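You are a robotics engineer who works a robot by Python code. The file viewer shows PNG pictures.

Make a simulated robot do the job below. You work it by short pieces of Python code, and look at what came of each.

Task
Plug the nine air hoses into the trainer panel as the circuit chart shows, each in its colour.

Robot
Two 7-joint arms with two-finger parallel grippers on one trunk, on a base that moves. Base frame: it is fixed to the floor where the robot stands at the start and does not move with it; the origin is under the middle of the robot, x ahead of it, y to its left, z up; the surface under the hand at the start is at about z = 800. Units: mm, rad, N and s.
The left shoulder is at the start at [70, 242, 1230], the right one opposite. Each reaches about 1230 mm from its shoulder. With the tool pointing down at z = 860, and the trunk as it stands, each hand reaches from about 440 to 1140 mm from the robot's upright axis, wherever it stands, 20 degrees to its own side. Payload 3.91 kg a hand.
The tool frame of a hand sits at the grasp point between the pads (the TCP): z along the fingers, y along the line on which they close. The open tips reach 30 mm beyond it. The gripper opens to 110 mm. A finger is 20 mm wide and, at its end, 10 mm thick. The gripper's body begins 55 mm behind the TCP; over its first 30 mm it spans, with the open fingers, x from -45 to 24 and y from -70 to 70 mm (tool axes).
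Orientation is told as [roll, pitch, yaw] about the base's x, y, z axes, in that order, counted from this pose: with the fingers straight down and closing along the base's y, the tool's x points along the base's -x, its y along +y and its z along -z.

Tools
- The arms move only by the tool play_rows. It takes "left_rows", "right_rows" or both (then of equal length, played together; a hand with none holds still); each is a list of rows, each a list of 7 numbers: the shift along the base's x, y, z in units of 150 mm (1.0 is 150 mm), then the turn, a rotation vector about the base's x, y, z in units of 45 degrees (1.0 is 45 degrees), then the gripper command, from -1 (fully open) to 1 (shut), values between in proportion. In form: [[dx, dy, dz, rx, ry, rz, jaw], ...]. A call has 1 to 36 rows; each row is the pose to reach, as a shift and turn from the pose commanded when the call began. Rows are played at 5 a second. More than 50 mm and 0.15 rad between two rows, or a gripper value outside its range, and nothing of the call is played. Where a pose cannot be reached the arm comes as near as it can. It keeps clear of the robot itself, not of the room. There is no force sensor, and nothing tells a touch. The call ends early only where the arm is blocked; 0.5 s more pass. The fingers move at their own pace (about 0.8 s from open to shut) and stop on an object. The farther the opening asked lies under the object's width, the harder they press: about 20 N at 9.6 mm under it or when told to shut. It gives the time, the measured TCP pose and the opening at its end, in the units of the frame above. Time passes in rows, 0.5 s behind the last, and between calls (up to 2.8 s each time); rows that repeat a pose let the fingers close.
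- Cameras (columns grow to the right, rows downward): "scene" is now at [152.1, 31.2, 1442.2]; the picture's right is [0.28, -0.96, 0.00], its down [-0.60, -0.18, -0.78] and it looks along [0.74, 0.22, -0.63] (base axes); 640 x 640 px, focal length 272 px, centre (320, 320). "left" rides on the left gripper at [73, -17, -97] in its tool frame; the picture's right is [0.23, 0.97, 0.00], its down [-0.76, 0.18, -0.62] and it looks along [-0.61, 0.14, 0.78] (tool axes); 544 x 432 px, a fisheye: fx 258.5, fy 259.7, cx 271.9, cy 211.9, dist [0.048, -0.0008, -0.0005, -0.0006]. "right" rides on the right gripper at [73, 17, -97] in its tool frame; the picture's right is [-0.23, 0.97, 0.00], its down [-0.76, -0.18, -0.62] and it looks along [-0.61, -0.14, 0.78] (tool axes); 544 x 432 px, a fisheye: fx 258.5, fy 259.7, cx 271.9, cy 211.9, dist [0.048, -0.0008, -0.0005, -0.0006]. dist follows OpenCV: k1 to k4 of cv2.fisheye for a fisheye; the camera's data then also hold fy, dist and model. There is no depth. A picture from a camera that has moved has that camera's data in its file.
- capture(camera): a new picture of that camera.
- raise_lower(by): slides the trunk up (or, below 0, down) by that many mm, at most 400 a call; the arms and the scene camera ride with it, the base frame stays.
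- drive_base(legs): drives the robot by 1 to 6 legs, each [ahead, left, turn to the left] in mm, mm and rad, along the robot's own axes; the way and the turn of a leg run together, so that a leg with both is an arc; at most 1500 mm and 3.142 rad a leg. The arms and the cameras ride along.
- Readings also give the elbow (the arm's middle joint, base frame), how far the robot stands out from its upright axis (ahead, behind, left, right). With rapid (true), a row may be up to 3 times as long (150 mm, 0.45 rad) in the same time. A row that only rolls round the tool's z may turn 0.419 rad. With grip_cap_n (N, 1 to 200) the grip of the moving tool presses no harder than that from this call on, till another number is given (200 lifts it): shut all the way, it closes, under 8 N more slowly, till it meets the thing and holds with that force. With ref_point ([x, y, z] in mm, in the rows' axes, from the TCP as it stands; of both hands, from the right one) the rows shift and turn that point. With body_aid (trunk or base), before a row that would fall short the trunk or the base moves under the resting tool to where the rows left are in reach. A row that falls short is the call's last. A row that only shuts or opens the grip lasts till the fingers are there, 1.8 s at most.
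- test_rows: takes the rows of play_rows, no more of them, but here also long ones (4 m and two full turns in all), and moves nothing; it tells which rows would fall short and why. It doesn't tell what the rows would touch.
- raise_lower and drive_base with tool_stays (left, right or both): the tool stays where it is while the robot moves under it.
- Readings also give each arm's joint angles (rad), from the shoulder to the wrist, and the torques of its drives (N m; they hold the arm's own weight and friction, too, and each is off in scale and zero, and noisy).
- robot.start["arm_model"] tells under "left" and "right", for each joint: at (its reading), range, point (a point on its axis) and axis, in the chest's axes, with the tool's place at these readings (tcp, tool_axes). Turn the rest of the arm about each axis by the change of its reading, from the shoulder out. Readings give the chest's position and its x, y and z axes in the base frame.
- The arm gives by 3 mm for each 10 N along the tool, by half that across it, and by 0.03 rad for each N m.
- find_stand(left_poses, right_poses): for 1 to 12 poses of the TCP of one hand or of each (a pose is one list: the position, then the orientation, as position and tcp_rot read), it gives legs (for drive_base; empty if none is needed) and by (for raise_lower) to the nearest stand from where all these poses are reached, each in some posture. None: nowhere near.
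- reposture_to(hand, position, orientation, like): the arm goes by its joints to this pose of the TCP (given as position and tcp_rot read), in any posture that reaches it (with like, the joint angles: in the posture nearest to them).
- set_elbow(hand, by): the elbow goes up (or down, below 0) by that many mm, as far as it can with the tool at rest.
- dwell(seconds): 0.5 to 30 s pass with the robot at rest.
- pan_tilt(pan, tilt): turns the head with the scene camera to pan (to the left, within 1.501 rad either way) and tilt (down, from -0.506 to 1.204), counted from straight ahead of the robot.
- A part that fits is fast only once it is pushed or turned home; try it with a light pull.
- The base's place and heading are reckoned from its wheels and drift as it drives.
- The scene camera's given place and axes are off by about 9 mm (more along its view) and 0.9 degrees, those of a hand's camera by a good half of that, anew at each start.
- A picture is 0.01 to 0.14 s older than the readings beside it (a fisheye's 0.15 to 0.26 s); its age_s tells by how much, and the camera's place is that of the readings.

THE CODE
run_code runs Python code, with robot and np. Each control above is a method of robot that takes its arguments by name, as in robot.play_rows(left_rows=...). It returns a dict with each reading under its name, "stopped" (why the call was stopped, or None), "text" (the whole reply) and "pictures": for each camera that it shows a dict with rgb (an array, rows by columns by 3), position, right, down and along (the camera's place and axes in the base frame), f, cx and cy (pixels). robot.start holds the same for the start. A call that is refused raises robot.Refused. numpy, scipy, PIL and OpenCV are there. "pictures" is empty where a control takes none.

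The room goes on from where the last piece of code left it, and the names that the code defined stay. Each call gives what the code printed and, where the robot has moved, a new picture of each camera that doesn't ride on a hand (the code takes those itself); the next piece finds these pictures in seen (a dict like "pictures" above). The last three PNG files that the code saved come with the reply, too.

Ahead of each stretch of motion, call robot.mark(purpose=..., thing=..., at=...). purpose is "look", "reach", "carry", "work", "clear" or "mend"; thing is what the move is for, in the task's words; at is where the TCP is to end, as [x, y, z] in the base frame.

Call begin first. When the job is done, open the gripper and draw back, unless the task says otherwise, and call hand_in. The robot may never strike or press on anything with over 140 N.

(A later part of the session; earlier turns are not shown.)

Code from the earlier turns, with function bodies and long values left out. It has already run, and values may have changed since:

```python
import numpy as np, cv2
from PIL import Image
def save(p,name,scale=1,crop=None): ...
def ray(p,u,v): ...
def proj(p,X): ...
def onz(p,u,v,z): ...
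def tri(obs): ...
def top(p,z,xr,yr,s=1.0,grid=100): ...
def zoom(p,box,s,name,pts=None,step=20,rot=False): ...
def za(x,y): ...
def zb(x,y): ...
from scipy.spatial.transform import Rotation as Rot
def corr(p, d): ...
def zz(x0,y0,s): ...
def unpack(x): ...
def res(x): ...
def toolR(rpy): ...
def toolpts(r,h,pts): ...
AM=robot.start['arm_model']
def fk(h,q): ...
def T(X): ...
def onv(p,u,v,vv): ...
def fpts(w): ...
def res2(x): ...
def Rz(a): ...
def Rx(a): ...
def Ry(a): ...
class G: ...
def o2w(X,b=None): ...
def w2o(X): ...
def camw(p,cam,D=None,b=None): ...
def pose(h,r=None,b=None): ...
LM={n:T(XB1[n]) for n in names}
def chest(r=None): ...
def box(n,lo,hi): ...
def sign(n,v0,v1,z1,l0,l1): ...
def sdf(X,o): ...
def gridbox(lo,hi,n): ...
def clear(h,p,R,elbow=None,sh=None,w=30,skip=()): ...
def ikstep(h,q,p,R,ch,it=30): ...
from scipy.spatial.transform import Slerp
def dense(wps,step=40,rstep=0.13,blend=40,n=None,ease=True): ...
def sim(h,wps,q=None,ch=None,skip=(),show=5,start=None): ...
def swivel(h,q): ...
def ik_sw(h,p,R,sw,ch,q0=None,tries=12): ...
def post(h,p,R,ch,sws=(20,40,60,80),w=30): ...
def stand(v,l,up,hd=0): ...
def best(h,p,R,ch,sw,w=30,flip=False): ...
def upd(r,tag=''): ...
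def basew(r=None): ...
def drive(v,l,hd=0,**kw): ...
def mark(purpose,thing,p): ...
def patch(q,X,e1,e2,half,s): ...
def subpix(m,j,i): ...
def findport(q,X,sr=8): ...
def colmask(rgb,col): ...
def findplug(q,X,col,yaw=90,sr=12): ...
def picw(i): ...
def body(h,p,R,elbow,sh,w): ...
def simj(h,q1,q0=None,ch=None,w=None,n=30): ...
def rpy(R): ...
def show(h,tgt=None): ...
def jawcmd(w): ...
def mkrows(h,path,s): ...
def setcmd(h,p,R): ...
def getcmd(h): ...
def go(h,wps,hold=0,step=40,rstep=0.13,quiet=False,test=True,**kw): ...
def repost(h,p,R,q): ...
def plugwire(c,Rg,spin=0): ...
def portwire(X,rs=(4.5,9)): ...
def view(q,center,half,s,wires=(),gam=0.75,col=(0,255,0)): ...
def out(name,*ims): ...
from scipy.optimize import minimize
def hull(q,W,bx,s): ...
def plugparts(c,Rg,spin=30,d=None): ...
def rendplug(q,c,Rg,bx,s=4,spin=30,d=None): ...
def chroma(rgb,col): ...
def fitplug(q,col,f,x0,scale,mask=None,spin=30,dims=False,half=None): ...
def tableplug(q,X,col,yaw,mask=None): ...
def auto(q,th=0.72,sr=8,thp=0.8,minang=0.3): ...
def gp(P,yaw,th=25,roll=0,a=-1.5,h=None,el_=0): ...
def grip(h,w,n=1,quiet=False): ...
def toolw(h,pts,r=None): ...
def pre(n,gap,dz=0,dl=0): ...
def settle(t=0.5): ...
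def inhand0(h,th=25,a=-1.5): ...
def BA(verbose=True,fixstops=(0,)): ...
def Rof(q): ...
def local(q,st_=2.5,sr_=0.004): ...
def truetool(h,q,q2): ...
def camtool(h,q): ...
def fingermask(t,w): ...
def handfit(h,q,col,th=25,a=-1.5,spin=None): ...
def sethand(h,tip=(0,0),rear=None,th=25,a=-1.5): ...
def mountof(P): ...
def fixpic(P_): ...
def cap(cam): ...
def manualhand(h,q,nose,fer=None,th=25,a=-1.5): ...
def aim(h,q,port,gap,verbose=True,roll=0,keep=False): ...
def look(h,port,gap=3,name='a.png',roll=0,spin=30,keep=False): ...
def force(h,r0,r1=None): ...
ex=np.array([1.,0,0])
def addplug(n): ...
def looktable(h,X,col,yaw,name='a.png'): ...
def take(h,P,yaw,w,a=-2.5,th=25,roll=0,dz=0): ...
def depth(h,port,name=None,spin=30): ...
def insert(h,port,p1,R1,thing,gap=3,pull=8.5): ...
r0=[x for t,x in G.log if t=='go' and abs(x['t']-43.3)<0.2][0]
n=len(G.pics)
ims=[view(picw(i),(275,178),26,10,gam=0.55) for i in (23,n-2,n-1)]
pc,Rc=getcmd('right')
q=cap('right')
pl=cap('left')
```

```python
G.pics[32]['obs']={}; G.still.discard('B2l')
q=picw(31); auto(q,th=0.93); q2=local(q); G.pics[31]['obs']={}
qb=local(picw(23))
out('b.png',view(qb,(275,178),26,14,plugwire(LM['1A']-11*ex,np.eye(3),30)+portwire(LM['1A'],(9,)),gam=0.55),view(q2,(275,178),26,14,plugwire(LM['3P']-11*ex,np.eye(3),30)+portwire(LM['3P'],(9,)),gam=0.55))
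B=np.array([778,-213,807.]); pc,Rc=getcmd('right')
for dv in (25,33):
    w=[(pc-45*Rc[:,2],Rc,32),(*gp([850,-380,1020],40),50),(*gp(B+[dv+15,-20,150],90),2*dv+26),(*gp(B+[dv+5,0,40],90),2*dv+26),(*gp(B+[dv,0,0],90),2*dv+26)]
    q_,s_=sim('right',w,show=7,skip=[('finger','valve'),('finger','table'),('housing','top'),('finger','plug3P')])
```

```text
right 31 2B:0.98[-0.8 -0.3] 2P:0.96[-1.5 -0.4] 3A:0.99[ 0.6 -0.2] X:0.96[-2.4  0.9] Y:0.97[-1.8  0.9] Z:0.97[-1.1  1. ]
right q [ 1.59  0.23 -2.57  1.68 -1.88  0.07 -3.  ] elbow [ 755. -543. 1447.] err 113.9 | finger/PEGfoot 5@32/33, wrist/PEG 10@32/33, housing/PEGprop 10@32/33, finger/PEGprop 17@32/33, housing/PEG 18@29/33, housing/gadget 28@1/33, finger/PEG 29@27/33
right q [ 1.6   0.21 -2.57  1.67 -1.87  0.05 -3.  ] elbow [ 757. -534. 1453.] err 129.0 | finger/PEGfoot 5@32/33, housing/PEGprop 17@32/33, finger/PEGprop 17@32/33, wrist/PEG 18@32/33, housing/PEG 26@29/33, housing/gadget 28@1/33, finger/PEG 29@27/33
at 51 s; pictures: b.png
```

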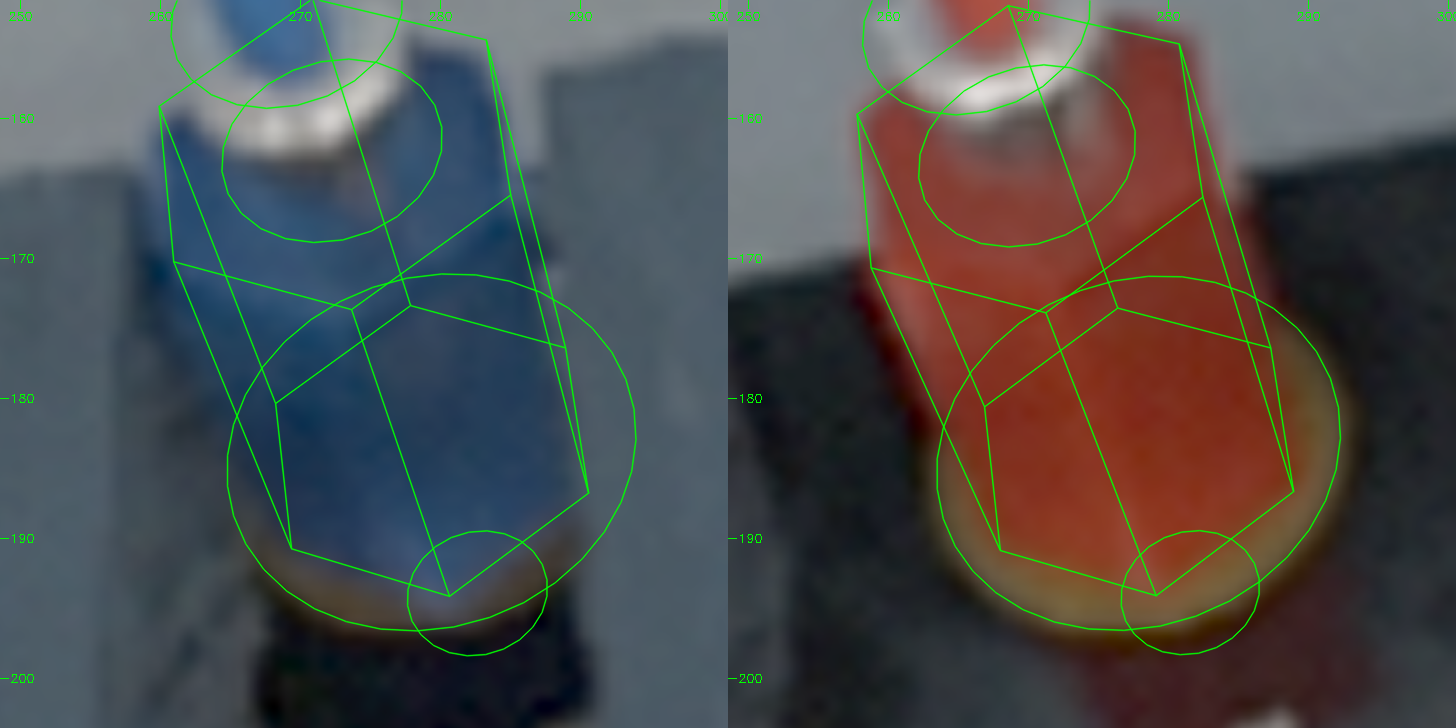

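```python
hov=gp(B+[45,-20,300],90)
for sw in (25,35):
    ss=ik_sw('left',*hov,sw,chest(),np.array([1.6,.3,-2.1,1.7,-1.6,1.3,-.3]),tries=1); qh=ss[0]; print(np.round(qh,2))
    simj('left',qh,n=36)
    dv=30
    w=[(*gp(B+[dv+15,-20,150],90),2*dv+26),(*gp(B+[dv+5,0,40],90),2*dv+26),(*gp(B+[dv,0,0],90),2*dv+26)]
    q_,s_=sim('left',w,q=qh,start=(*hov,110),show=7,skip=[('finger','table')])
    w=[(*gp([825,-225,870],90),15),(*gp([850,-290,930],45),15),(*gp(pre('Z',15,70),0),15),(*gp(pre('Z',12,10),0),15),(*gp(pre('Z',-13),0),15)]
    q_,s_=sim('left',w,q=q_,start=(s_[0],s_[1],15),show=7,skip=[('finger','table')])
```

```text
[ 1.72  0.19 -2.06  1.75 -1.53  1.53 -0.06]
joint path [[625.0, 362.0, 1419.0], [824.0, 352.0, 1340.0], [953.0, 151.0, 1344.0], [899.0, -144.0, 1333.0], [770.0, -291.0, 1205.0], [823.0, -247.0, 1133.0]] finger/wall 3@15, finger/top 43@35, cam/wall 49@21, housing/wall 56@16
left q [ 1.36  0.08 -2.26  1.45 -1.77  1.29 -0.05] elbow [ 747.   62. 1337.] err 0.3 | finger/PEGfoot 5@15/16, wrist/PEG 15@15/16, housing/PEGprop 15@15/16, finger/PEGprop 17@15/16, housing/PEG 23@12/16, finger/PEG 30@9/16, finger/top 35@2/16
left q [ 1.48 -0.11 -2.35  1.38 -2.1   0.85 -1.24] elbow [ 753.  -38. 1398.] err 0.3 | finger/supply 3@30/31, cam/PEG 5@26/31, housing/valve 7@30/31, housing/PEGprop 20@0/31, housing/PEG 24@9/31, wrist/PEG 25@0/31, finger/valve 32@25/31
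[ 1.83  0.12 -2.2   1.75 -1.42  1.39 -0.07]
joint path [[625.0, 362.0, 1419.0], [822.0, 346.0, 1329.0], [957.0, 133.0, 1331.0], [904.0, -173.0, 1330.0], [765.0, -319.0, 1206.0], [823.0, -247.0, 1133.0]] finger/wall -4@16, finger/top 43@35, housing/wall 49@16, cam/wall 50@21
left q [ 1.44  0.01 -2.39  1.45 -1.66  1.18 -0.03] elbow [ 755.   27. 1374.] err 0.3 | finger/PEGfoot 5@15/16, wrist/PEG 15@15/16, housing/PEGprop 15@15/16, finger/PEGprop 17@15/16, housing/PEG 23@12/16, finger/PEG 30@9/16, finger/top 35@2/16
left q [ 1.53 -0.16 -2.44  1.38 -2.04  0.78 -1.19] elbow [ 751.  -65. 1423.] err 0.3 | finger/supply 3@30/31, cam/PEG 5@26/31, housing/valve 7@30/31, housing/PEGprop 20@0/31, housing/PEG 24@9/31, wrist/PEG 25@0/31, finger/valve 32@25/31
at 51 s; pictures: none, as the robot has not moved
```

```python
for mid,yw in (([620,0,1260],90),([660,-80,1220],90),([700,-140,1190],90)):
    hov=gp(mid,yw)
    ss=ik_sw('left',*hov,33,chest(),np.array([1.6,.3,-2.1,1.7,-1.6,1.3,-.3]),tries=1); qh=ss[0]; print(mid,np.round(qh,2))
    simj('left',qh,n=36)
    w=[(*gp(B+[dv+15,-20,260],90),2*dv+26),(*gp(B+[dv+5,0,40],90),2*dv+26),(*gp(B+[dv,0,0],90),2*dv+26)]
    q_,s_=sim('left',w,q=qh,start=(*hov,110),show=4,skip=[('finger','table')])
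w=[(*gp([825,-225,870],90),15),(*gp([860,-290,930],45,el_=-5),15),(*gp(pre('Z',8,75),0,el_=-9),15),(*gp(pre('Z',8,15),0,el_=-9),15),(*gp(pre('Z',8),0),15)]
q_,s_=sim('left',w,q=q_,start=(s_[0],s_[1],15),show=7,skip=[('finger','table')])
```

```text
[620, 0, 1260] [ 2.19  0.61 -2.26  2.46 -1.42  1.44  0.05]
joint path [[625.0, 362.0, 1419.0], [773.0, 313.0, 1380.0], [829.0, 106.0, 1445.0], [701.0, -116.0, 1461.0], [564.0, -152.0, 1340.0], [620.0, -14.0, 1286.0]] finger/wall 127@13, housing/wall 187@14, finger/AIR 201@34, cam/wall 217@19
left q [ 1.43  0.02 -2.38  1.45 -1.67  1.19 -0.04] elbow [ 754.   29. 1371.] err 0.3 | finger/PEGfoot 5@31/32, wrist/PEG 15@31/32, housing/PEGprop 15@31/32, finger/PEGprop 17@31/32
[660, -80, 1220] [ 2.05  0.44 -2.19  2.3  -1.42  1.43  0.11]
joint path [[625.0, 362.0, 1419.0], [787.0, 314.0, 1368.0], [860.0, 98.0, 1423.0], [743.0, -147.0, 1441.0], [600.0, -210.0, 1317.0], [660.0, -94.0, 1246.0]] finger/wall 98@13, housing/wall 154@14, cam/wall 181@19, finger/AIR 190@35
left q [ 1.43  0.03 -2.36  1.45 -1.68  1.2  -0.04] elbow [ 754.   34. 1367.] err 0.3 | finger/PEGfoot 5@26/27, wrist/PEG 15@26/27, housing/PEGprop 15@26/27, finger/PEGprop 17@26/27
[700, -140, 1190] [ 1.98  0.32 -2.16  2.15 -1.42  1.42  0.09]
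joint path [[625.0, 362.0, 1419.0], [798.0, 319.0, 1358.0], [889.0, 100.0, 1403.0], [786.0, -164.0, 1421.0], [640.0, -253.0, 1296.0], [700.0, -154.0, 1216.0]] finger/wall 69@14, housing/wall 125@15, cam/wall 146@20, finger/gadget 169@35
left q [ 1.42  0.03 -2.36  1.45 -1.68  1.2  -0.04] elbow [ 754.   34. 1367.] err 0.3 | finger/PEGfoot 5@22/23, wrist/PEG 15@22/23, housing/PEGprop 15@22/23, finger/PEGprop 17@22/23
left q [ 1.51 -0.13 -2.39  1.43 -2.11  0.84 -1.16] elbow [ 753.  -50. 1413.] err 0.3 | housing/valve 13@28/32, housing/top 14@25/32, housing/PEGprop 20@0/32, cam/PEG 21@28/32, finger/supply 23@28/32, finger/valve 24@25/32, wrist/PEG 25@0/32
at 51 s; pictures: none, as the robot has not moved
```

```python
pc,Rc=getcmd('right')
w=[(pc-45*Rc[:,2],Rc,32),(*gp([760,-590,1080],-30),32)]
mark('clear','red air hose',w[-1][0]); go('right',w)
hov=gp([680,-110,1205],90)
qh=ik_sw('left',*hov,35,chest(),np.array([2,.4,-2.2,2.2,-1.4,1.4,.1]),tries=1)[0]; simj('left',qh)
mark('reach','red air hose',gp(B+[dv,0,0],90)[0])
repost('left',*hov,qh)
w=[(*gp(B+[dv+15,-20,260],90),2*dv+26),(*gp(B+[dv+5,0,40],90),2*dv+26)]
sim('left',w)
go('left',w,hold=2)
P,yw=looktable('left',B,'R',90)
```

```text
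right t=53.1 p=[ 747.9 -582.6 1104.4] w=31.7 q=[ 1.61  1.25 -2.06  2.29 -2.34  1.28 -1.37] sw=14 elbow=[ 429. -943. 1460.] trunk=1468.5 err=[ 0.1  0.3 -1.5] [-0.04  0.04 -0.18]
joint path [[627.0, 363.0, 1418.0], [800.0, 311.0, 1361.0], [876.0, 77.0, 1416.0], [748.0, -181.0, 1425.0], [613.0, -229.0, 1286.0]] finger/wall 81@11, housing/wall 136@12, cam/wall 161@16, finger/gadget 193@29
left t=60.8 p=[ 679.7 -125.  1230.8] w=110.2 q=[ 2.02  0.38 -2.17  2.26 -1.43  1.43  0.13] sw=33 elbow=[ 694.  222. 1677.] trunk=1472.6 err=[-0.3 -0.9 -0.1] [-0.08  0.05  0.02]
left q [ 1.48  0.06 -2.34  1.52 -1.67  1.22 -0.03] elbow [ 763.   43. 1399.] err 0.3 | housing/PEGprop 20@22/23, finger/PEGprop 22@22/23, housing/PEG 22@21/23, finger/PEG 26@19/23, wrist/PEG 35@22/23
left t=64.1 p=[ 811.8 -226.7  872.1] w=86.3 q=[ 1.42  0.11 -2.24  1.54 -1.76  1.32 -0.02] sw=26 elbow=[ 750.   76. 1372.] trunk=1472.0 err=[-1.2  0.5 -0.8] [ 0.04 -0.21  0.07]
plug [ 777.  -209.3  807. ] yaw 89.2 cost 0.63 moved [-1.   3.7  0. ]
at 64 s; pictures: scene, a.png
```

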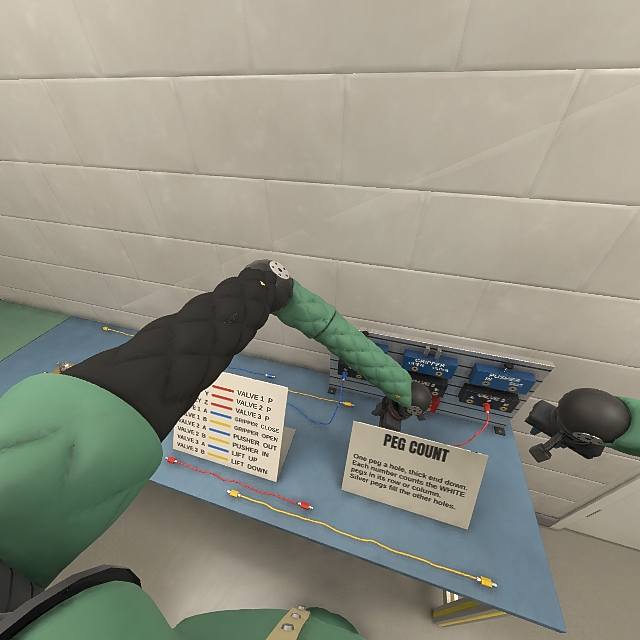

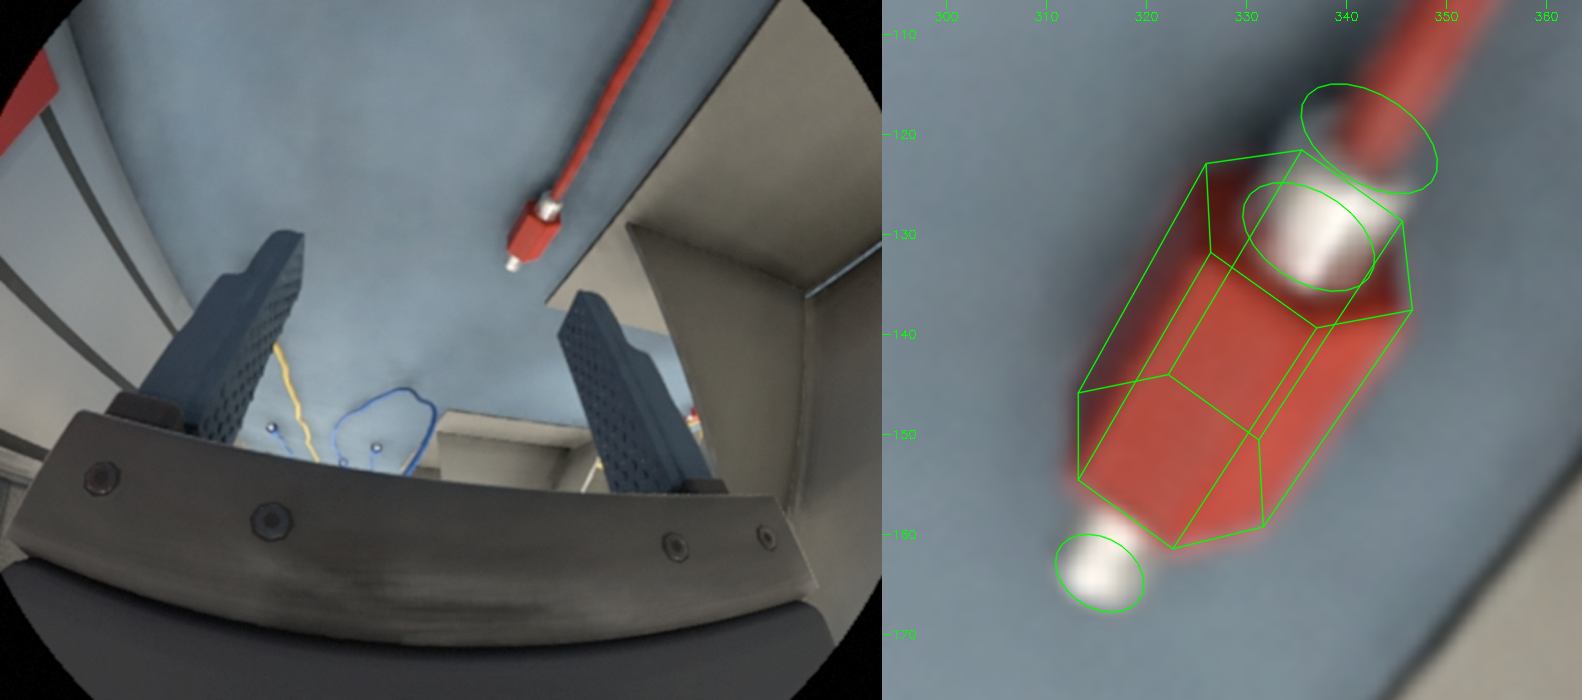

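```python
take('left',[807,-209.3,807],90,84)
q=cap('left')
w=[(*gp([825,-225,870],90),0),(*gp([860,-290,930],45,el_=-5),0),(*gp(pre('Z',10,75),0,el_=-9),0),(*gp(pre('Z',9,15),0,el_=-9),0),(*gp(pre('Z',8),0),0,0.5)]
sim('left',w,show=5)
mark('carry','red air hose',gp(pre('Z',-13),0)[0])
r=go('left',w,hold=3,step=30,rstep=0.12)
sethand('left',(0,-0.7),a=-2)
p1,R1,q=look('left','Z')
zoom(q,(0,0,544,432),2.5,'b.png');
```

```text
left t=65.7 p=[ 807.1 -225.5  833.2] w=84.0 q=[ 1.34  0.12 -2.21  1.49 -1.83  1.34 -0.03] sw=22 elbow=[ 744.   82. 1328.] trunk=1472.4 err=[ 0.1 -1.   0.3] [ 0.04 -0.1   0.12]
left t=67.2 p=[ 807.2 -224.4  833.1] w=15.0 q=[ 1.34  0.12 -2.21  1.49 -1.83  1.34 -0.04] sw=22 elbow=[ 744.   85. 1328.] trunk=1472.3 err=[0.2 0.1 0.2] [0.04 0.16 0.13]
left q [ 1.44 -0.05 -2.28  1.44 -2.19  0.93 -1.22] elbow [ 758.  -18. 1381.] err 0.3 | housing/valve 14@28/34, housing/top 16@25/34, housing/PEGprop 19@0/34, finger/table 21@0/34, cam/PEG 21@28/34
left t=72.3 p=[ 876.5 -392.1  878.1] w=15.0 q=[ 1.41 -0.02 -2.22  1.46 -2.23  0.99 -1.25] sw=25 elbow=[ 750.    7. 1365.] trunk=1471.8 err=[-1.   0.1 -0.5] [-0.   -0.21 -0.07]
left 35 X:0.97[1.1 0.7]
1 ports rms 0.01; seen-cmd [-0.4  0.  -1.3] [ 0.  -0.2 -0. ]; tip-port [-7.8 -0.  -1.8]; axis deg [-0.   0.2]
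at 72 s; pictures: scene, a.png, b.png
```

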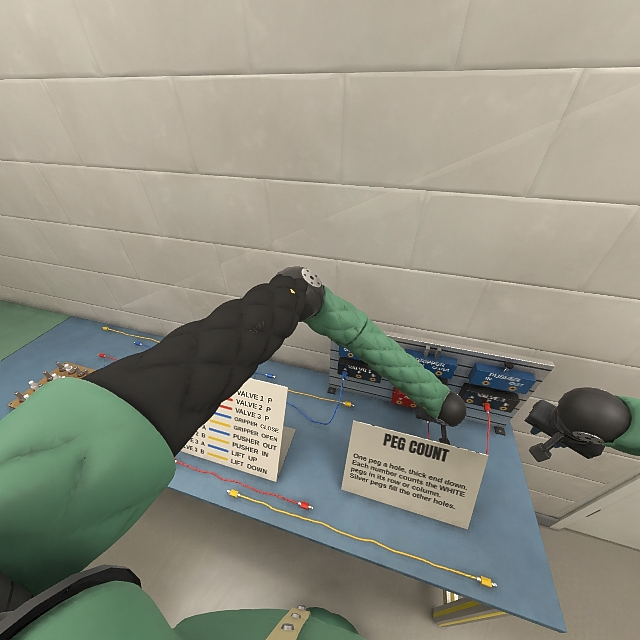

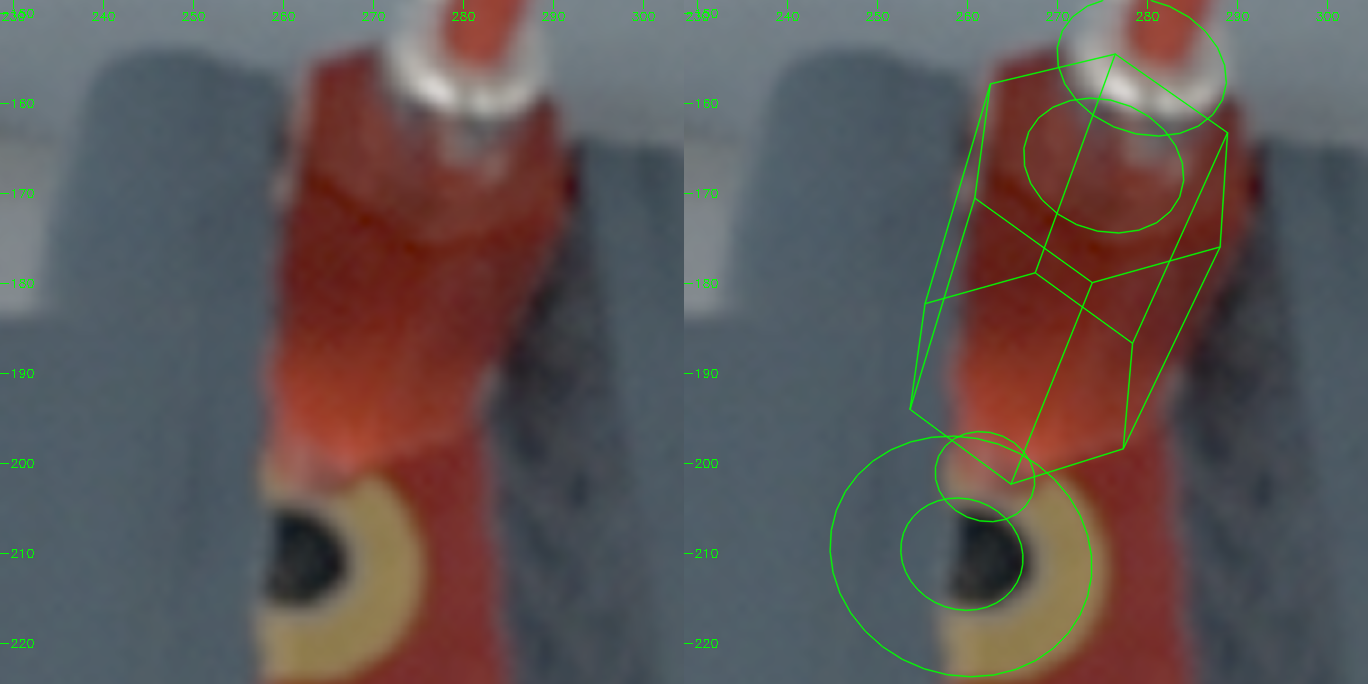

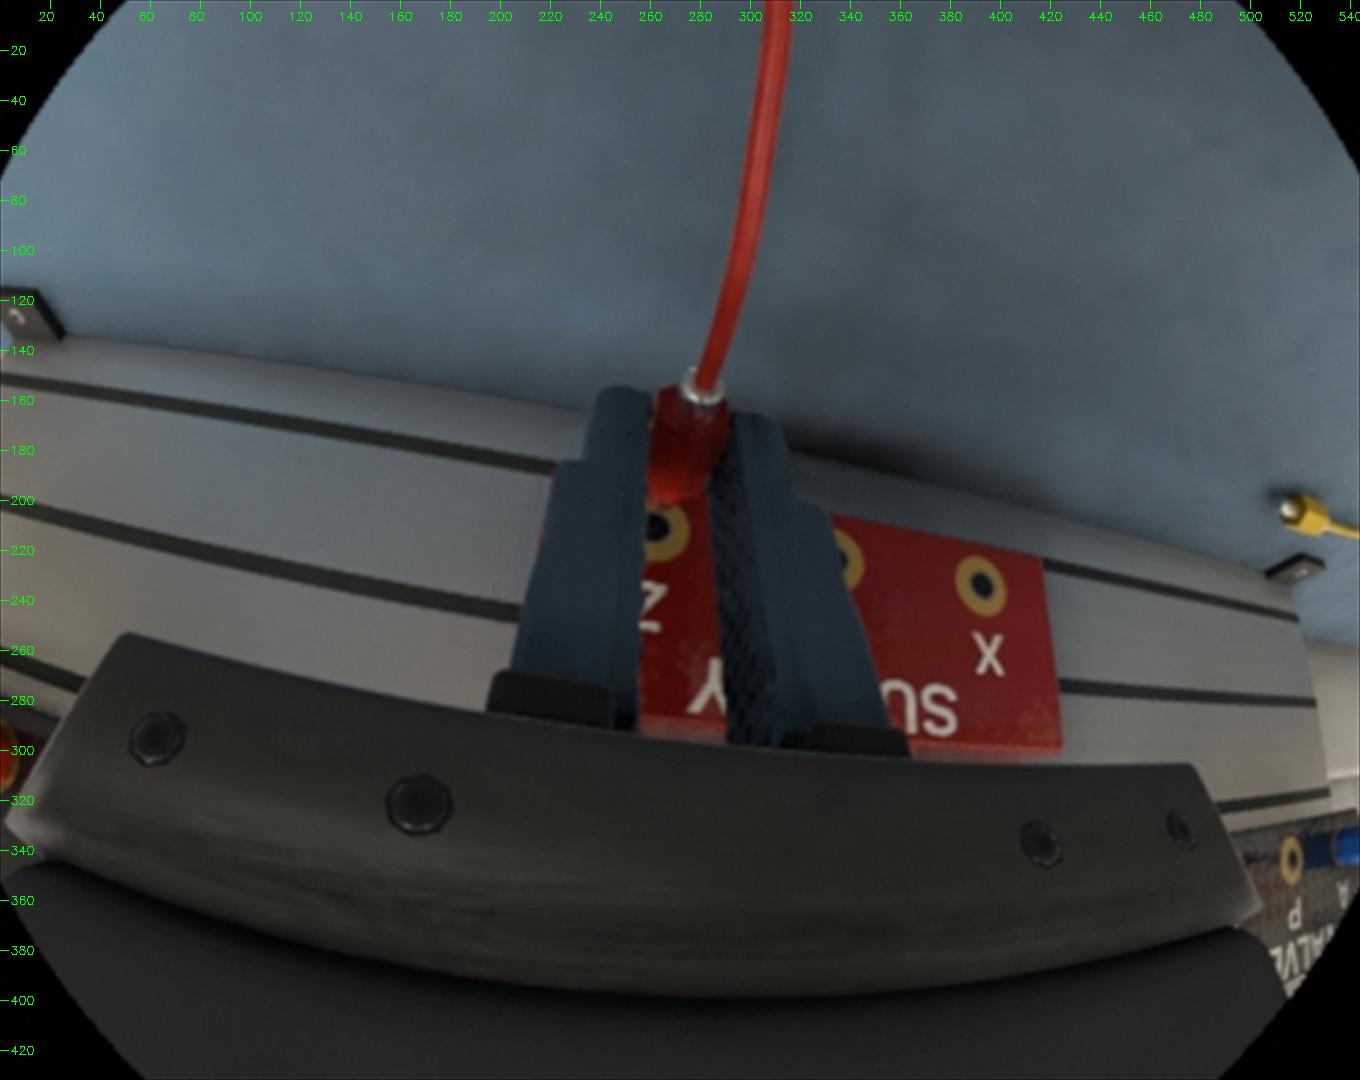

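```python
POLY={'left':[[(600,388),(650,393),(650,430),(645,520),(640,600),(637,735),(490,712),(492,680),(510,668),(535,560),(556,460),(585,458)],
 [(730,410),(770,415),(790,470),(830,515),(880,660),(910,735),(912,762),(725,745),(720,600),(708,490),(725,440)],
 [(655,390),(690,365),(725,400),(728,440),(705,497),(660,514),(645,500)],
 [(0,820),(130,632),(490,712),(912,762),(1192,763),(1262,910),(1360,1050),(1360,1080),(0,1080)]],
 'right':[[(605,420),(645,408),(665,460),(668,560),(662,668),(522,685),(525,662),(545,655),(570,495),(598,485)],
 [(718,392),(765,388),(778,448),(803,450),(842,620),(862,628),(748,650),(735,550),(722,430)],
 [(650,400),(690,380),(715,400),(728,478),(720,498),(700,504),(668,484)],
 [(225,832),(275,713),(522,685),(862,628),(1145,575),(1232,705),(1360,930),(1360,1080),(200,1080),(170,1010)]]}
MASK={}
for h in POLY:
    m=np.ones((432,544),np.uint8)
    for pg in POLY[h]: cv2.fillPoly(m,[np.round((np.array(pg)-0.75)/2.5).astype(np.int32)],0)
    MASK[h]=cv2.erode(m,np.ones((5,5),np.uint8))
def findport2(q,X,mask,sr=6):
    s=3; uv=proj(q,X); H,W=q['rgb'].shape[:2]
    if not(3<uv[0]<W-3 and 3<uv[1]<H-3): return None
    e1=np.array([0,-1.,0]);e2=np.array([0,0,-1.])
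    im,g=patch(q,X,e1,e2,12+sr,s); mk,_=patch(dict(q,rgb=mask.astype(np.float32)),X,e1,e2,12+sr,s); mk=(mk>0.9)
    f=im.astype(np.float32); m=np.clip(np.minimum(f[...,0],f[...,1]*1.3)-0.6*f[...,2],0,None)
    A,B_=np.meshgrid(g,g); s1=0.8/np.linalg.norm(proj(q,X+e1)-uv); s2=0.8/np.linalg.norm(proj(q,X+e2)-uv)
    from scipy.special import erf
    def sc(d,full=False):
        a,b=A-d[0],B_-d[1]; r=np.hypot(a,b)+1e-6; sg=np.sqrt((s1*a/r)**2+(s2*b/r)**2)*1.414+1e-3
        o=0.5*(1+erf((9.2-r)/sg)); i=0.5*(1+erf((3.9-r)/sg)); w=mk*np.clip(12.5-r,0,1)
        vis=(mk*(o-i)).sum()/(o-i).sum()
        if vis<0.2: return (1,vis) if full else 1
        k=w>0; sw=np.sqrt(w[k]); M=np.stack([(o-i)[k],i[k],np.ones(k.sum())],1)*sw[:,None]; y=m[k]*sw
        c=np.linalg.lstsq(M,y,rcond=None)[0]; mu=(m[k]*w[k]).sum()/w[k].sum(); e=((M@c-y)**2).sum()/((w[k]*(m[k]-mu)**2).sum()+1e-6)
        if c[0]<8: e=1
        return (e,vis) if full else e
    d0=min([(a,b) for a in np.arange(-sr,sr+1,2) for b in np.arange(-sr,sr+1,2)],key=sc)
    r=minimize(sc,d0,method='Nelder-Mead',options=dict(initial_simplex=np.vstack([d0,np.array(d0)+np.eye(2)]),xatol=.02,fatol=1e-4)); e,vis=sc(r.x,True)
    Y=X+e1*r.x[0]+e2*r.x[1]
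    return proj(q,Y),float(np.sqrt(max(0,1-e))),Y,vis
def autoh(q,h,th=0.95,sr=6,verbose=True,extra=()):
    ob=G.pics[q['id']]['obs']; ob.clear(); txt=[]
    for n in sorted(G.free|set(extra)):
        d=LM[n]-q['position']
        if d[0]/np.linalg.norm(d)<0.3: continue
        f=findport2(q,LM[n],MASK[h],sr)
        if f and f[1]>th and f[3]>0.3: ob[n]=tuple(f[0]); txt.append(f'{n}:{f[1]:.2f}/{f[3]:.1f}{np.round(f[2]-LM[n],1)[1:]}')
    if verbose: print(h,q['id'],' '.join(txt))
def look(h,port,gap=3,name='a.png',roll=0,spin=30,keep=False,q=None,sr=6):
    q=q or cap(h); autoh(q,h,sr=sr); p1,R1,q2=aim(h,q,port,gap,roll=roll,keep=keep)
    pt,Rt=truetool(h,q,q2); cc,RR=G.hand[h]; c=proj(q2,pt+Rt@(cc+8*RR[:,0]))
    out(name,view(q2,c,38,9,gam=0.55),view(q2,c,38,9,plugwire(pt+Rt@cc,Rt@RR,spin)+portwire(LM[port],(3.9,9.2)),gam=0.55))
    return p1,R1,q
for i in (13,15): autoh(picw(i),'right',extra=['1A'])
autoh(picw(26),'right',extra=['3P'])
autoh(picw(35),'left')
for i in range(16,24): G.pics[i]['obs']={}
G.pics[14]['obs']={}
G.fobs+=[(35,[10,-7.5,30],(259.3,157.0)),(35,[10,7.5,30],(292.7,163.8))]
BA()
p1,R1,q=look('left','Z',q=picw(35),spin=15)
```

```text
right 13 1A:0.99/0.4[ 0.8 -0.1] 1B:0.99/1.0[ 1.  -0.1] 2A:0.99/1.0[1.1 0. ] 2B:0.98/1.0[ 1.3 -0. ] 2P:0.98/1.0[1.2 0. ] 3A:0.96/1.0[ 1.5 -0. ] GC:0.99/1.0[ 1.4 -0. ] GO:1.00/0.5[1.2 0.1] X:0.98/1.0[ 1.2 -0.1] Y:0.97/1.0[ 1.1 -0.1] Z:0.97/1.0[1.2 0. ]
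right 15 1A:0.99/0.3[1.4 0.1] 1B:0.98/1.0[ 1.5 -0. ] 1P:0.98/0.8[ 1.2 -0. ] 2A:0.99/1.0[ 1.7 -0. ] 2B:0.98/1.0[ 1.9 -0.2] 2P:0.98/1.0[ 1.8 -0.1] GC:0.98/1.0[ 1.7 -0.2] GO:0.99/1.0[ 1.6 -0.1] X:0.97/1.0[1.9 0.1] Y:0.96/1.0[1.9 0. ] Z:0.96/1.0[2.1 0. ]
right 26 2B:0.99/1.0[0.2 0.5] 2P:0.99/1.0[-0.3  0.5] 3A:0.98/1.0[1.5 0.7] 3B:0.99/0.5[2.6 0.7] GC:0.99/0.6[ 0.6 -0.3] X:0.98/1.0[-1.3  1.4] Y:0.98/1.0[-0.7  1.5] Z:0.98/1.0[-0.2  1.6]
left 35 X:0.98/1.0[1.1 0.7] Z:0.98/0.3[2.  0.9]
rms 0.48 g [799.62, 812.61, 1037.37, 942.43, 852.41, 924.53, 0.46, 0.09] fin [-0.7 -0.4] base [-2.5533, -1.7519, -0.0016]
  scene [ 4.8 -3.1  7. ] [-0.5   0.9   0.21] sd [1.4 1.8 1.1]
  left [-1.  -2.5 17.3] [0.04 0.55 0.37] sd [0.4 0.6 0.6]
  right [-3.2  0.3 -1.1] [-0.34  0.35  0.21] sd [0.3 0.5 0.7]
  outliers []
left 35 X:0.98/1.0[1.1 0.7] Z:0.98/0.4[1.5 0.8]
2 ports rms 0.01; seen-cmd [-1.4 -0.7 -0.8] [ 0.  -0.2 -0.1]; tip-port [-9.4 -1.3 -1.2]; axis deg [-0.1  0.2]
at 72 s; pictures: a.png
```

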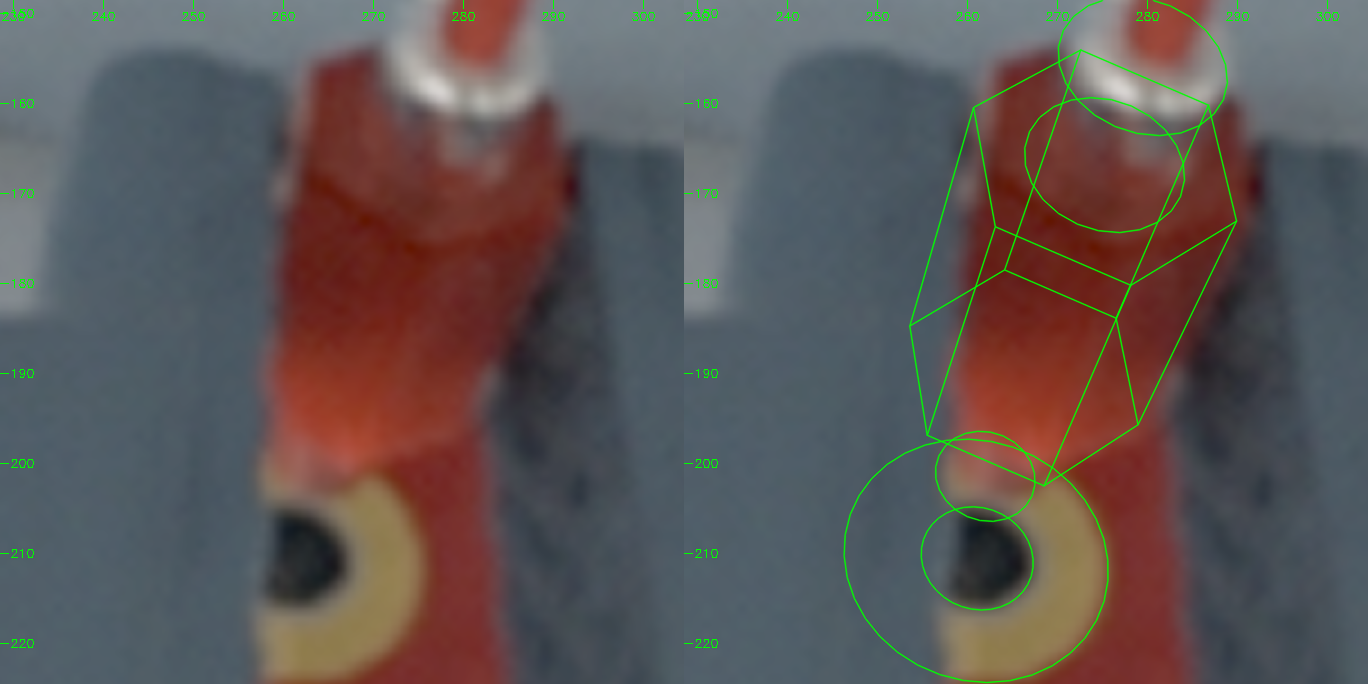

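```python
G.pl=dict(L=22.5,Rc=7.5,nl=12.75,nr=3.3,fl=7.5,fr=4.3)
def depth(h,port,name=None,spin=30):
    q=cap(h); autoh(q,h,verbose=False,sr=4)
    if not G.pics[q['id']]['obs']:
        pt,Rt=pose(h,G.pics[q['id']]['rd']); cc,RR=G.hand[h]; G.tip=pt+Rt@(cc+24*RR[:,0])-LM[port]; print('no ports; by readings',np.round(G.tip,1)); q2=q
    else:
        p1,R1,q2=aim(h,q,port,0,keep=True); pt,Rt=truetool(h,q,q2)
    cc,RR=G.hand[h]; c=proj(q2,pt+Rt@(cc+2*RR[:,0]))
    G.pics[q['id']]['obs']={}
    return G.tip.copy(),(pt-getcmd(h)[0]),view(q2,c,29,9,gam=0.55)
def insert(h,port,p1,R1,thing,gap=3,extra=0):
    r0=G.r0=G.last; ims=[]; mark('work',thing,p1+(gap+14)*ex); G.free.discard(port)
    go(h,[(p1,R1,0),(p1+(gap+9)*ex,R1,0)],step=4.5,hold=1,quiet=True)
    tip,dv,im=depth(h,port); ims.append(im); F=force(h,r0)[0]; print('  force',F)
    if tip[0]<2.5 or F[0]>14: out('a.png',*ims); print('NOT ENTERED?'); return False
    return home(h,port,ims,11.5+extra)
def home(h,port,ims,by):
    pc,Rc=getcmd(h); r0=G.r0
    go(h,[(pc+by*ex,Rc,0)],step=4.5,hold=3,quiet=True)
    tip,dv,im=depth(h,port); ims.append(im); F=force(h,r0)[0]; print('  force',F)
    if F[0]<14:
        pc,Rc=getcmd(h); go(h,[(pc+2.5*ex,Rc,0)],step=4.5,hold=3,quiet=True)
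        tip,dv,im=depth(h,port); ims[-1]=im; F=force(h,r0)[0]; print('  force',F)
    pc,Rc=getcmd(h); back=0.37*F[0]+1.5
    go(h,[(pc-back*ex,Rc,0)],step=4.5,hold=2,quiet=True)
    tip2,dv,im=depth(h,port); ims.append(im); print('  pull',force(h,r0)[0],'moved',round(tip2[0]-tip[0],2),'w',G.last[h+'_gripper_width'])
    out('a.png',*ims); return True
sethand('left',(0.2,-0.7),a=0)
p1,R1,q=look('left','Z',q=picw(35),spin=25,name='b.png')
insert('left','Z',p1,R1,'red air hose')
```

```text
left 35 X:0.98/1.0[1.1 0.7] Z:0.98/0.4[1.5 0.8]
2 ports rms 0.01; seen-cmd [-1.4 -0.7 -0.8] [ 0.  -0.2 -0.1]; tip-port [-11.4  -1.1  -1.2]; axis deg [-0.1  0.2]
3 ports rms 0.03; seen-cmd [-3.4 -1.   0.2] [-0.   0.3  0. ]; tip-port [ 6.7 -0.3  0.7]; axis deg [-0.2 -0.5]
  force [ 6.9 -0.2 -2.1]
2 ports rms 0.03; seen-cmd [-8.6 -1.3  0.4] [0.3 0.8 0. ]; tip-port [12.9 -0.4  0.6]; axis deg [-0.2 -1. ]
  force [20.8 -2.5  0.1]
3 ports rms 0.04; seen-cmd [ 0.  -1.2  0.1] [ 0.1 -0.1 -0.1]; tip-port [12.7 -0.5  0.8]; axis deg [-0.3 -0.1]
  pull [ 2.   1.5 -5.2] moved -0.17 w 14.3
at 77 s; pictures: scene, b.png, a.png
```

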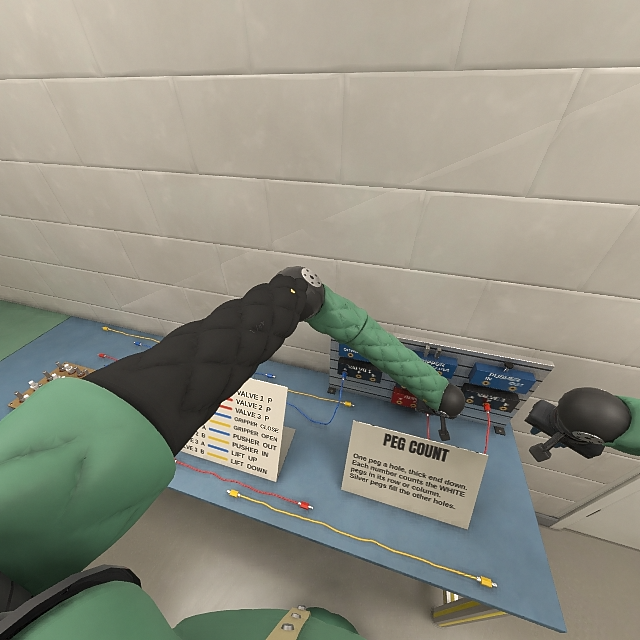

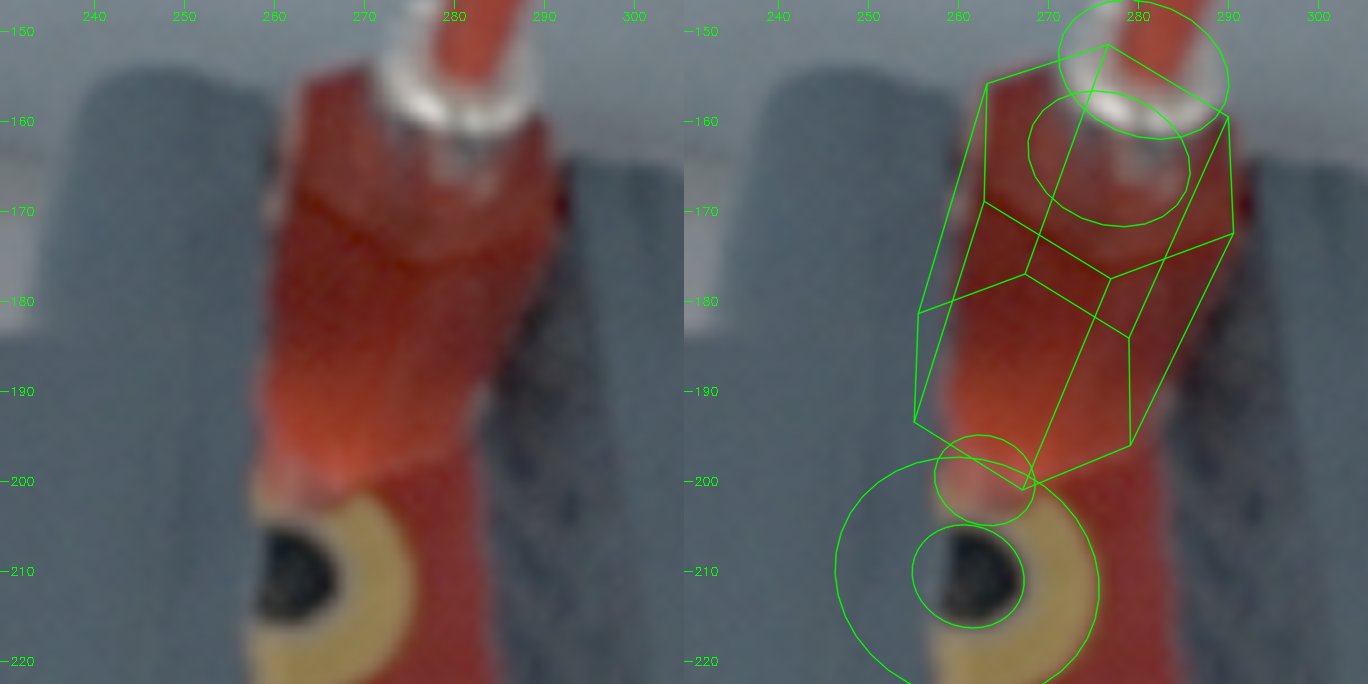

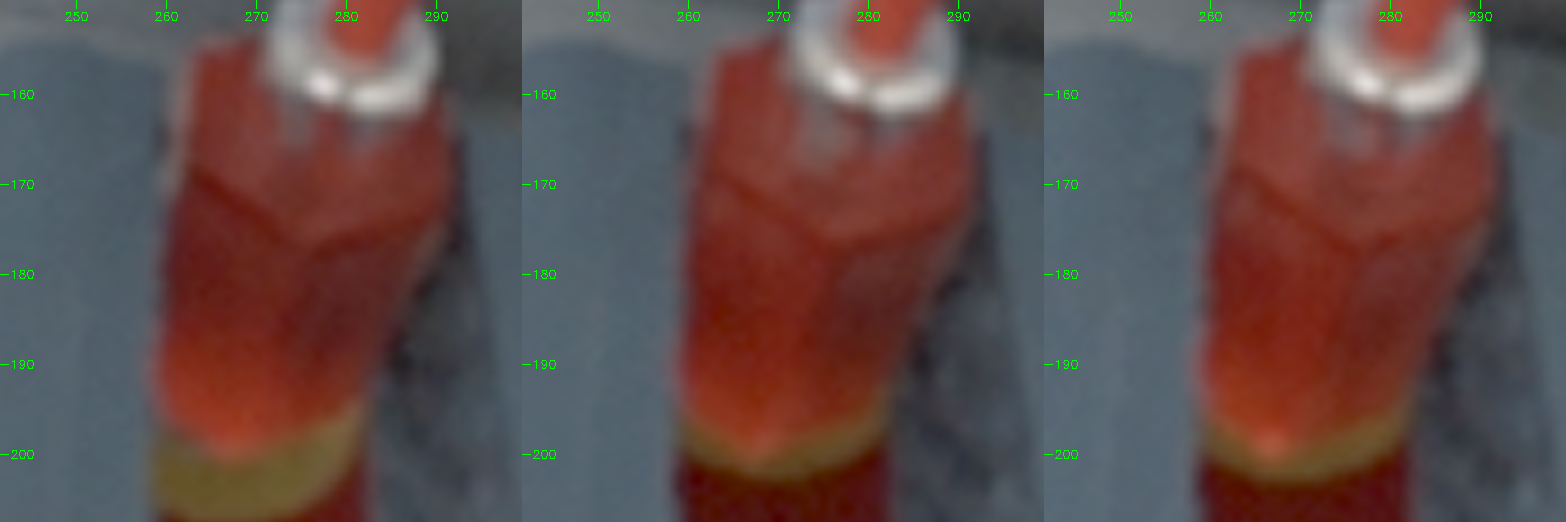

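```python
pc,Rc=getcmd('left'); go('left',[(pc-1.5*ex,Rc,0)],step=4,hold=2,quiet=True)
tip,dv_,im=depth('left','Z'); print(force('left',G.r0)[0]); addplug('Z')
def sim2(wl,wr,skip=(),ql=None,qr=None,sl=None,sr=None,ch=None,show=4,step=40,rstep=0.13):
    pl,pr_=paths2(wl,wr,sl,sr,step,rstep); ch=ch or chest(); q={'left':G.last['left_joint angles'] if ql is None else ql,'right':G.last['right_joint angles'] if qr is None else qr}
    worst={'left':{},'right':{}}; em={'left':0,'right':0}; aa=(1e9,); dm=[]; qlim={'left':9,'right':9}
    for i in range(len(pl)):
        bd={}
        for h,pt in(('left',pl),('right',pr_)):
            p,R,w=pt[i]; q[h],e,eb,sh=ikstep(h,q[h],p,R,ch); em[h]=max(em[h],e); bd[h]=body(h,p,R,eb,sh,max(w,15))
            rg=np.array(AM[h]['range']); qlim[h]=min(qlim[h],np.minimum(q[h]-rg[:,0],rg[:,1]-q[h]).min())
            for k,d in clear(h,p,R,eb,sh,max(w,15),skip).items():
                if d<worst[h].get(k,(1e9,))[0]: worst[h][k]=(d,i)
        for k1,(X1,r1) in bd['left'].items():
            for k2,(X2,r2) in bd['right'].items():
                d=(np.linalg.norm(X1[:,None]-X2[None],axis=-1)-np.reshape(r1,(-1,1))-np.reshape(r2,(1,-1))).min()
                if d<aa[0]: aa=(round(d),k1,k2,i)
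        dm.append(np.linalg.norm(pl[i][0]+28*pl[i][1][:,2]-pr_[i][0]-28*pr_[i][1][:,2]))
    for h in q: print(h,'q',np.round(q[h],2),'err',round(em[h],1),'lim',round(qlim[h],2),'|',', '.join(f'{k[0]}/{k[1]} {d:.0f}@{i}' for k,(d,i) in sorted(worst[h].items(),key=lambda x:x[1][0])[:show]))
    print('rows',len(pl),'arm-arm',aa,'plug distance',round(min(dm)),round(max(dm)))
    return q['left'],q['right'],pl[-1],pr_[-1]
def paths2(wl,wr,sl=None,sr=None,step=40,rstep=0.13):
    """waypoints of both hands are reached together, pair by pair"""
    S=[[sl or (*getcmd('left'),G.jaw['left'])]+wl,[sr or (*getcmd('right'),G.jaw['right'])]+wr]; assert len(wl)==len(wr)
    ts=[0]
    for k in range(len(wl)):
        ts.append(ts[-1]+max(max(np.linalg.norm(s[k+1][0]-s[k][0])/step,Rot.from_matrix(s[k+1][1]@s[k][1].T).magnitude()/rstep,1e-3)/(s[k+1][3] if len(s[k+1])>3 else 1) for s in S))
    ts=np.array(ts); N=int(np.ceil(ts[-1]+(1.5 if ts[-1]>1.5 else 0))); u=np.arange(1,N+1)/N
    if N>3:
        k=min(1.5/N,0.4); vm=1/(1-k); u=np.where(u<k,vm*u*u/(2*k),np.where(u>1-k,1-vm*(1-u)**2/(2*k),vm*(u-k/2)))
    tt=np.clip(u*ts[-1],0,ts[-1]); o=[]
    for s in S:
        Ps=np.array([w[0] for w in s]); Ws=[w[2] for w in s]; sl_=Slerp(ts,Rot.from_matrix([w[1] for w in s]))
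        o.append([(np.array([np.interp(t,ts,Ps[:,i]) for i in range(3)]),sl_(t).as_matrix(),np.interp(t,ts,Ws)) for t in tt])
    return o
def go2(wl,wr,hold=0,step=40,rstep=0.13,quiet=False,**kw):
    pl,pr_=paths2(wl,wr,None,None,step,rstep); pl+=[pl[-1]]*hold; pr_+=[pr_[-1]]*hold
    L=mkrows('left',pl,getcmd('left')); Rr=mkrows('right',pr_,getcmd('right')); assert len(L)<=36,len(L)
    t=robot.test_rows(left_rows=L,right_rows=Rr)
    if 'every row is in reach' not in t['text'] or 'short' in t['text']: print('TEST:',t['text']); raise Exception('not in reach')
    r=upd(robot.play_rows(left_rows=L,right_rows=Rr,**kw),'go2')
    for h,w in(('left',wl),('right',wr)):
        G.jaw[h]=w[-1][2]; setcmd(h,*w[-1][:2])
        if r.get('stopped'): G.cmdo.pop(h)
        if not quiet: show(h,w[-1])
    if r.get('stopped'): print(r['text']); raise Exception('stopped')
    return r
def stay(h): return (*getcmd(h),G.jaw[h])
pc,Rc=getcmd('left'); A=LM['R1l']; B=LM['R1r']
wl=[(*gp(LM['Z']+[-22,0,30],0,el_=-3),32),(*gp(LM['Z']+[-32,0,110],0,el_=-6),32),(*gp([820,-250,1090],10),32),(*gp([600,130,1130],60),32),(*gp(A+[-25,-10,150],90),32),(*gp(A+[-5,0,40],90),32)]
wr=[stay('right')]*3+[(*gp([600,-400,1080],-60),32),(*gp(B+[0,-20,130],-90),32),(*gp(B+[2,0,40],-90),32)]
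sim2(wl,wr,sl=(pc,Rc,32),show=6);
```

```text
3 ports rms 0.04; seen-cmd [ 1.6 -1.1 -0.2] [ 0.1 -0.4 -0. ]; tip-port [12.9 -0.3  0.7]; axis deg [-0.2  0.1]
[-6.2  2.1 -3.8]
left q [ 1.48  1.3  -2.52  2.09 -2.49  1.14 -0.32] err 43.4 lim 0.0 | finger/supply 7@0, finger/plugZ 8@0, housing/valve 9@0, housing/top 16@2, cam/PEG 20@1, finger/valve 20@2
right q [ 0.97  0.07 -1.89  1.78 -2.12  1.82  0.3 ] err 0.1 lim 0.01 | finger/table 43@31, housing/AIR 50@31, cam/AIR 57@31, finger/AIR 79@31, flange/AIR 79@31, finger/PEG 81@11
rows 32 arm-arm (78, 'wrist', 'housing', 2) plug distance 266 525
at 78 s; pictures: scene
```

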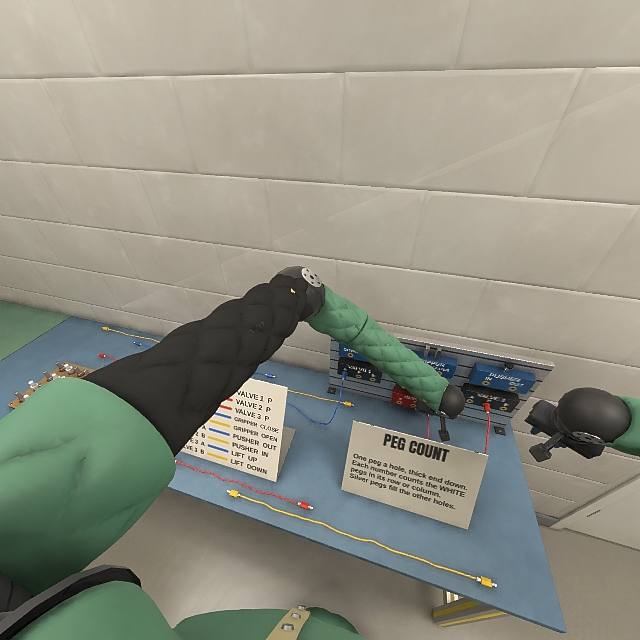

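```python
def jtrace(h,wps,q=None,start=None,ch=None,every=3):
    q=G.last[h+'_joint angles'] if q is None else q; s=start or (*getcmd(h),G.jaw[h])
    for i,(p,R,w) in enumerate(dense([s]+wps,ease=False)):
        q,e,eb,sh=ikstep(h,q,p,R,ch or chest())
        if i%every==0: print(i,np.round(p),np.round(q,2),round(swivel(h,q)),round(e))
wl=[(*gp(LM['Z']+[-22,0,30],0,el_=-3),32),(*gp(LM['Z']+[-32,0,110],0,el_=-6),32),(*gp([830,-130,1100],15),32),(*gp([690,330,1120],55),32),(*gp(A+[0,20,190],85),32),(*gp(A+[-5,0,40],90),32)]
wr=[stay('right')]*3+[(*gp([690,-260,1050],-55),32),(*gp(B+[10,-20,150],-80),32),(*gp(B+[2,0,40],-90),32)]
sim2(wl,wr,sl=(pc,Rc,32),show=6); jtrace('left',wl); jtrace('right',wr)
```

```text
left q [ 1.5   1.29 -2.55  2.09 -2.49  1.14 -0.31] err 0.0 lim 0.02 | finger/supply 7@0, finger/plugZ 8@0, housing/valve 9@0, housing/top 16@2, cam/PEG 20@1, finger/valve 20@2
right q [ 0.97  0.07 -1.88  1.78 -2.12  1.82  0.3 ] err 0.1 lim 0.11 | finger/table 43@33, housing/AIR 50@33, finger/PEG 53@23, cam/AIR 57@33, finger/AIR 79@33, flange/AIR 79@33
rows 34 arm-arm (78, 'wrist', 'housing', 2) plug distance 270 586
0 [ 888. -392.  918.] [ 1.46  0.   -2.18  1.47 -2.1   0.98 -1.35] 24 0
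3 [ 871. -352. 1011.] [ 1.59  0.11 -2.14  1.67 -2.02  1.05 -1.32] 25 0
6 [ 845. -250. 1064.] [ 1.68  0.28 -2.16  1.9  -2.08  1.12 -1.18] 26 0
9 [ 820. -148. 1118.] [ 1.79  0.47 -2.2   2.1  -2.12  1.17 -1.09] 27 0
12 [ 787.  -36. 1130.] [ 1.84  0.68 -2.27  2.23 -2.17  1.22 -1.02] 27 0
15 [ 754.   77. 1135.] [ 1.9   0.91 -2.35  2.31 -2.21  1.25 -1.  ] 26 0
18 [ 720.  190. 1140.] [ 1.97  1.18 -2.43  2.34 -2.23  1.3  -1.08] 22 0
21 [ 686.  303. 1145.] [ 2.06  1.47 -2.46  2.32 -2.25  1.37 -1.23] 14 0
24 [ 611.  350. 1079.] [ 1.95  1.6  -2.49  2.32 -2.36  1.41 -0.99] 15 0
27 [551. 371. 990.] [ 1.76  1.57 -2.54  2.26 -2.43  1.32 -0.66] 26 0
30 [548. 355. 873.] [ 1.5   1.29 -2.55  2.09 -2.49  1.14 -0.31] 43 0
0 [ 740. -546. 1103.] [ 1.6   1.15 -2.07  2.31 -2.34  1.35 -1.22] 14 0
3 [ 718. -434. 1093.] [ 1.52  0.89 -2.01  2.33 -2.28  1.54 -0.86] 12 0
6 [ 696. -322. 1083.] [ 1.44  0.64 -1.93  2.28 -2.18  1.69 -0.55] 7 0
9 [ 661. -219. 1060.] [ 1.34  0.41 -1.88  2.18 -2.09  1.81 -0.26] 1 0
12 [ 600. -134. 1015.] [ 1.21  0.22 -1.86  2.07 -2.04  1.88  0.05] -6 0
15 [556. -69. 948.] [ 1.07  0.09 -1.87  1.92 -2.05  1.88  0.26] -13 0
at 78 s; pictures: none, as the robot has not moved
```

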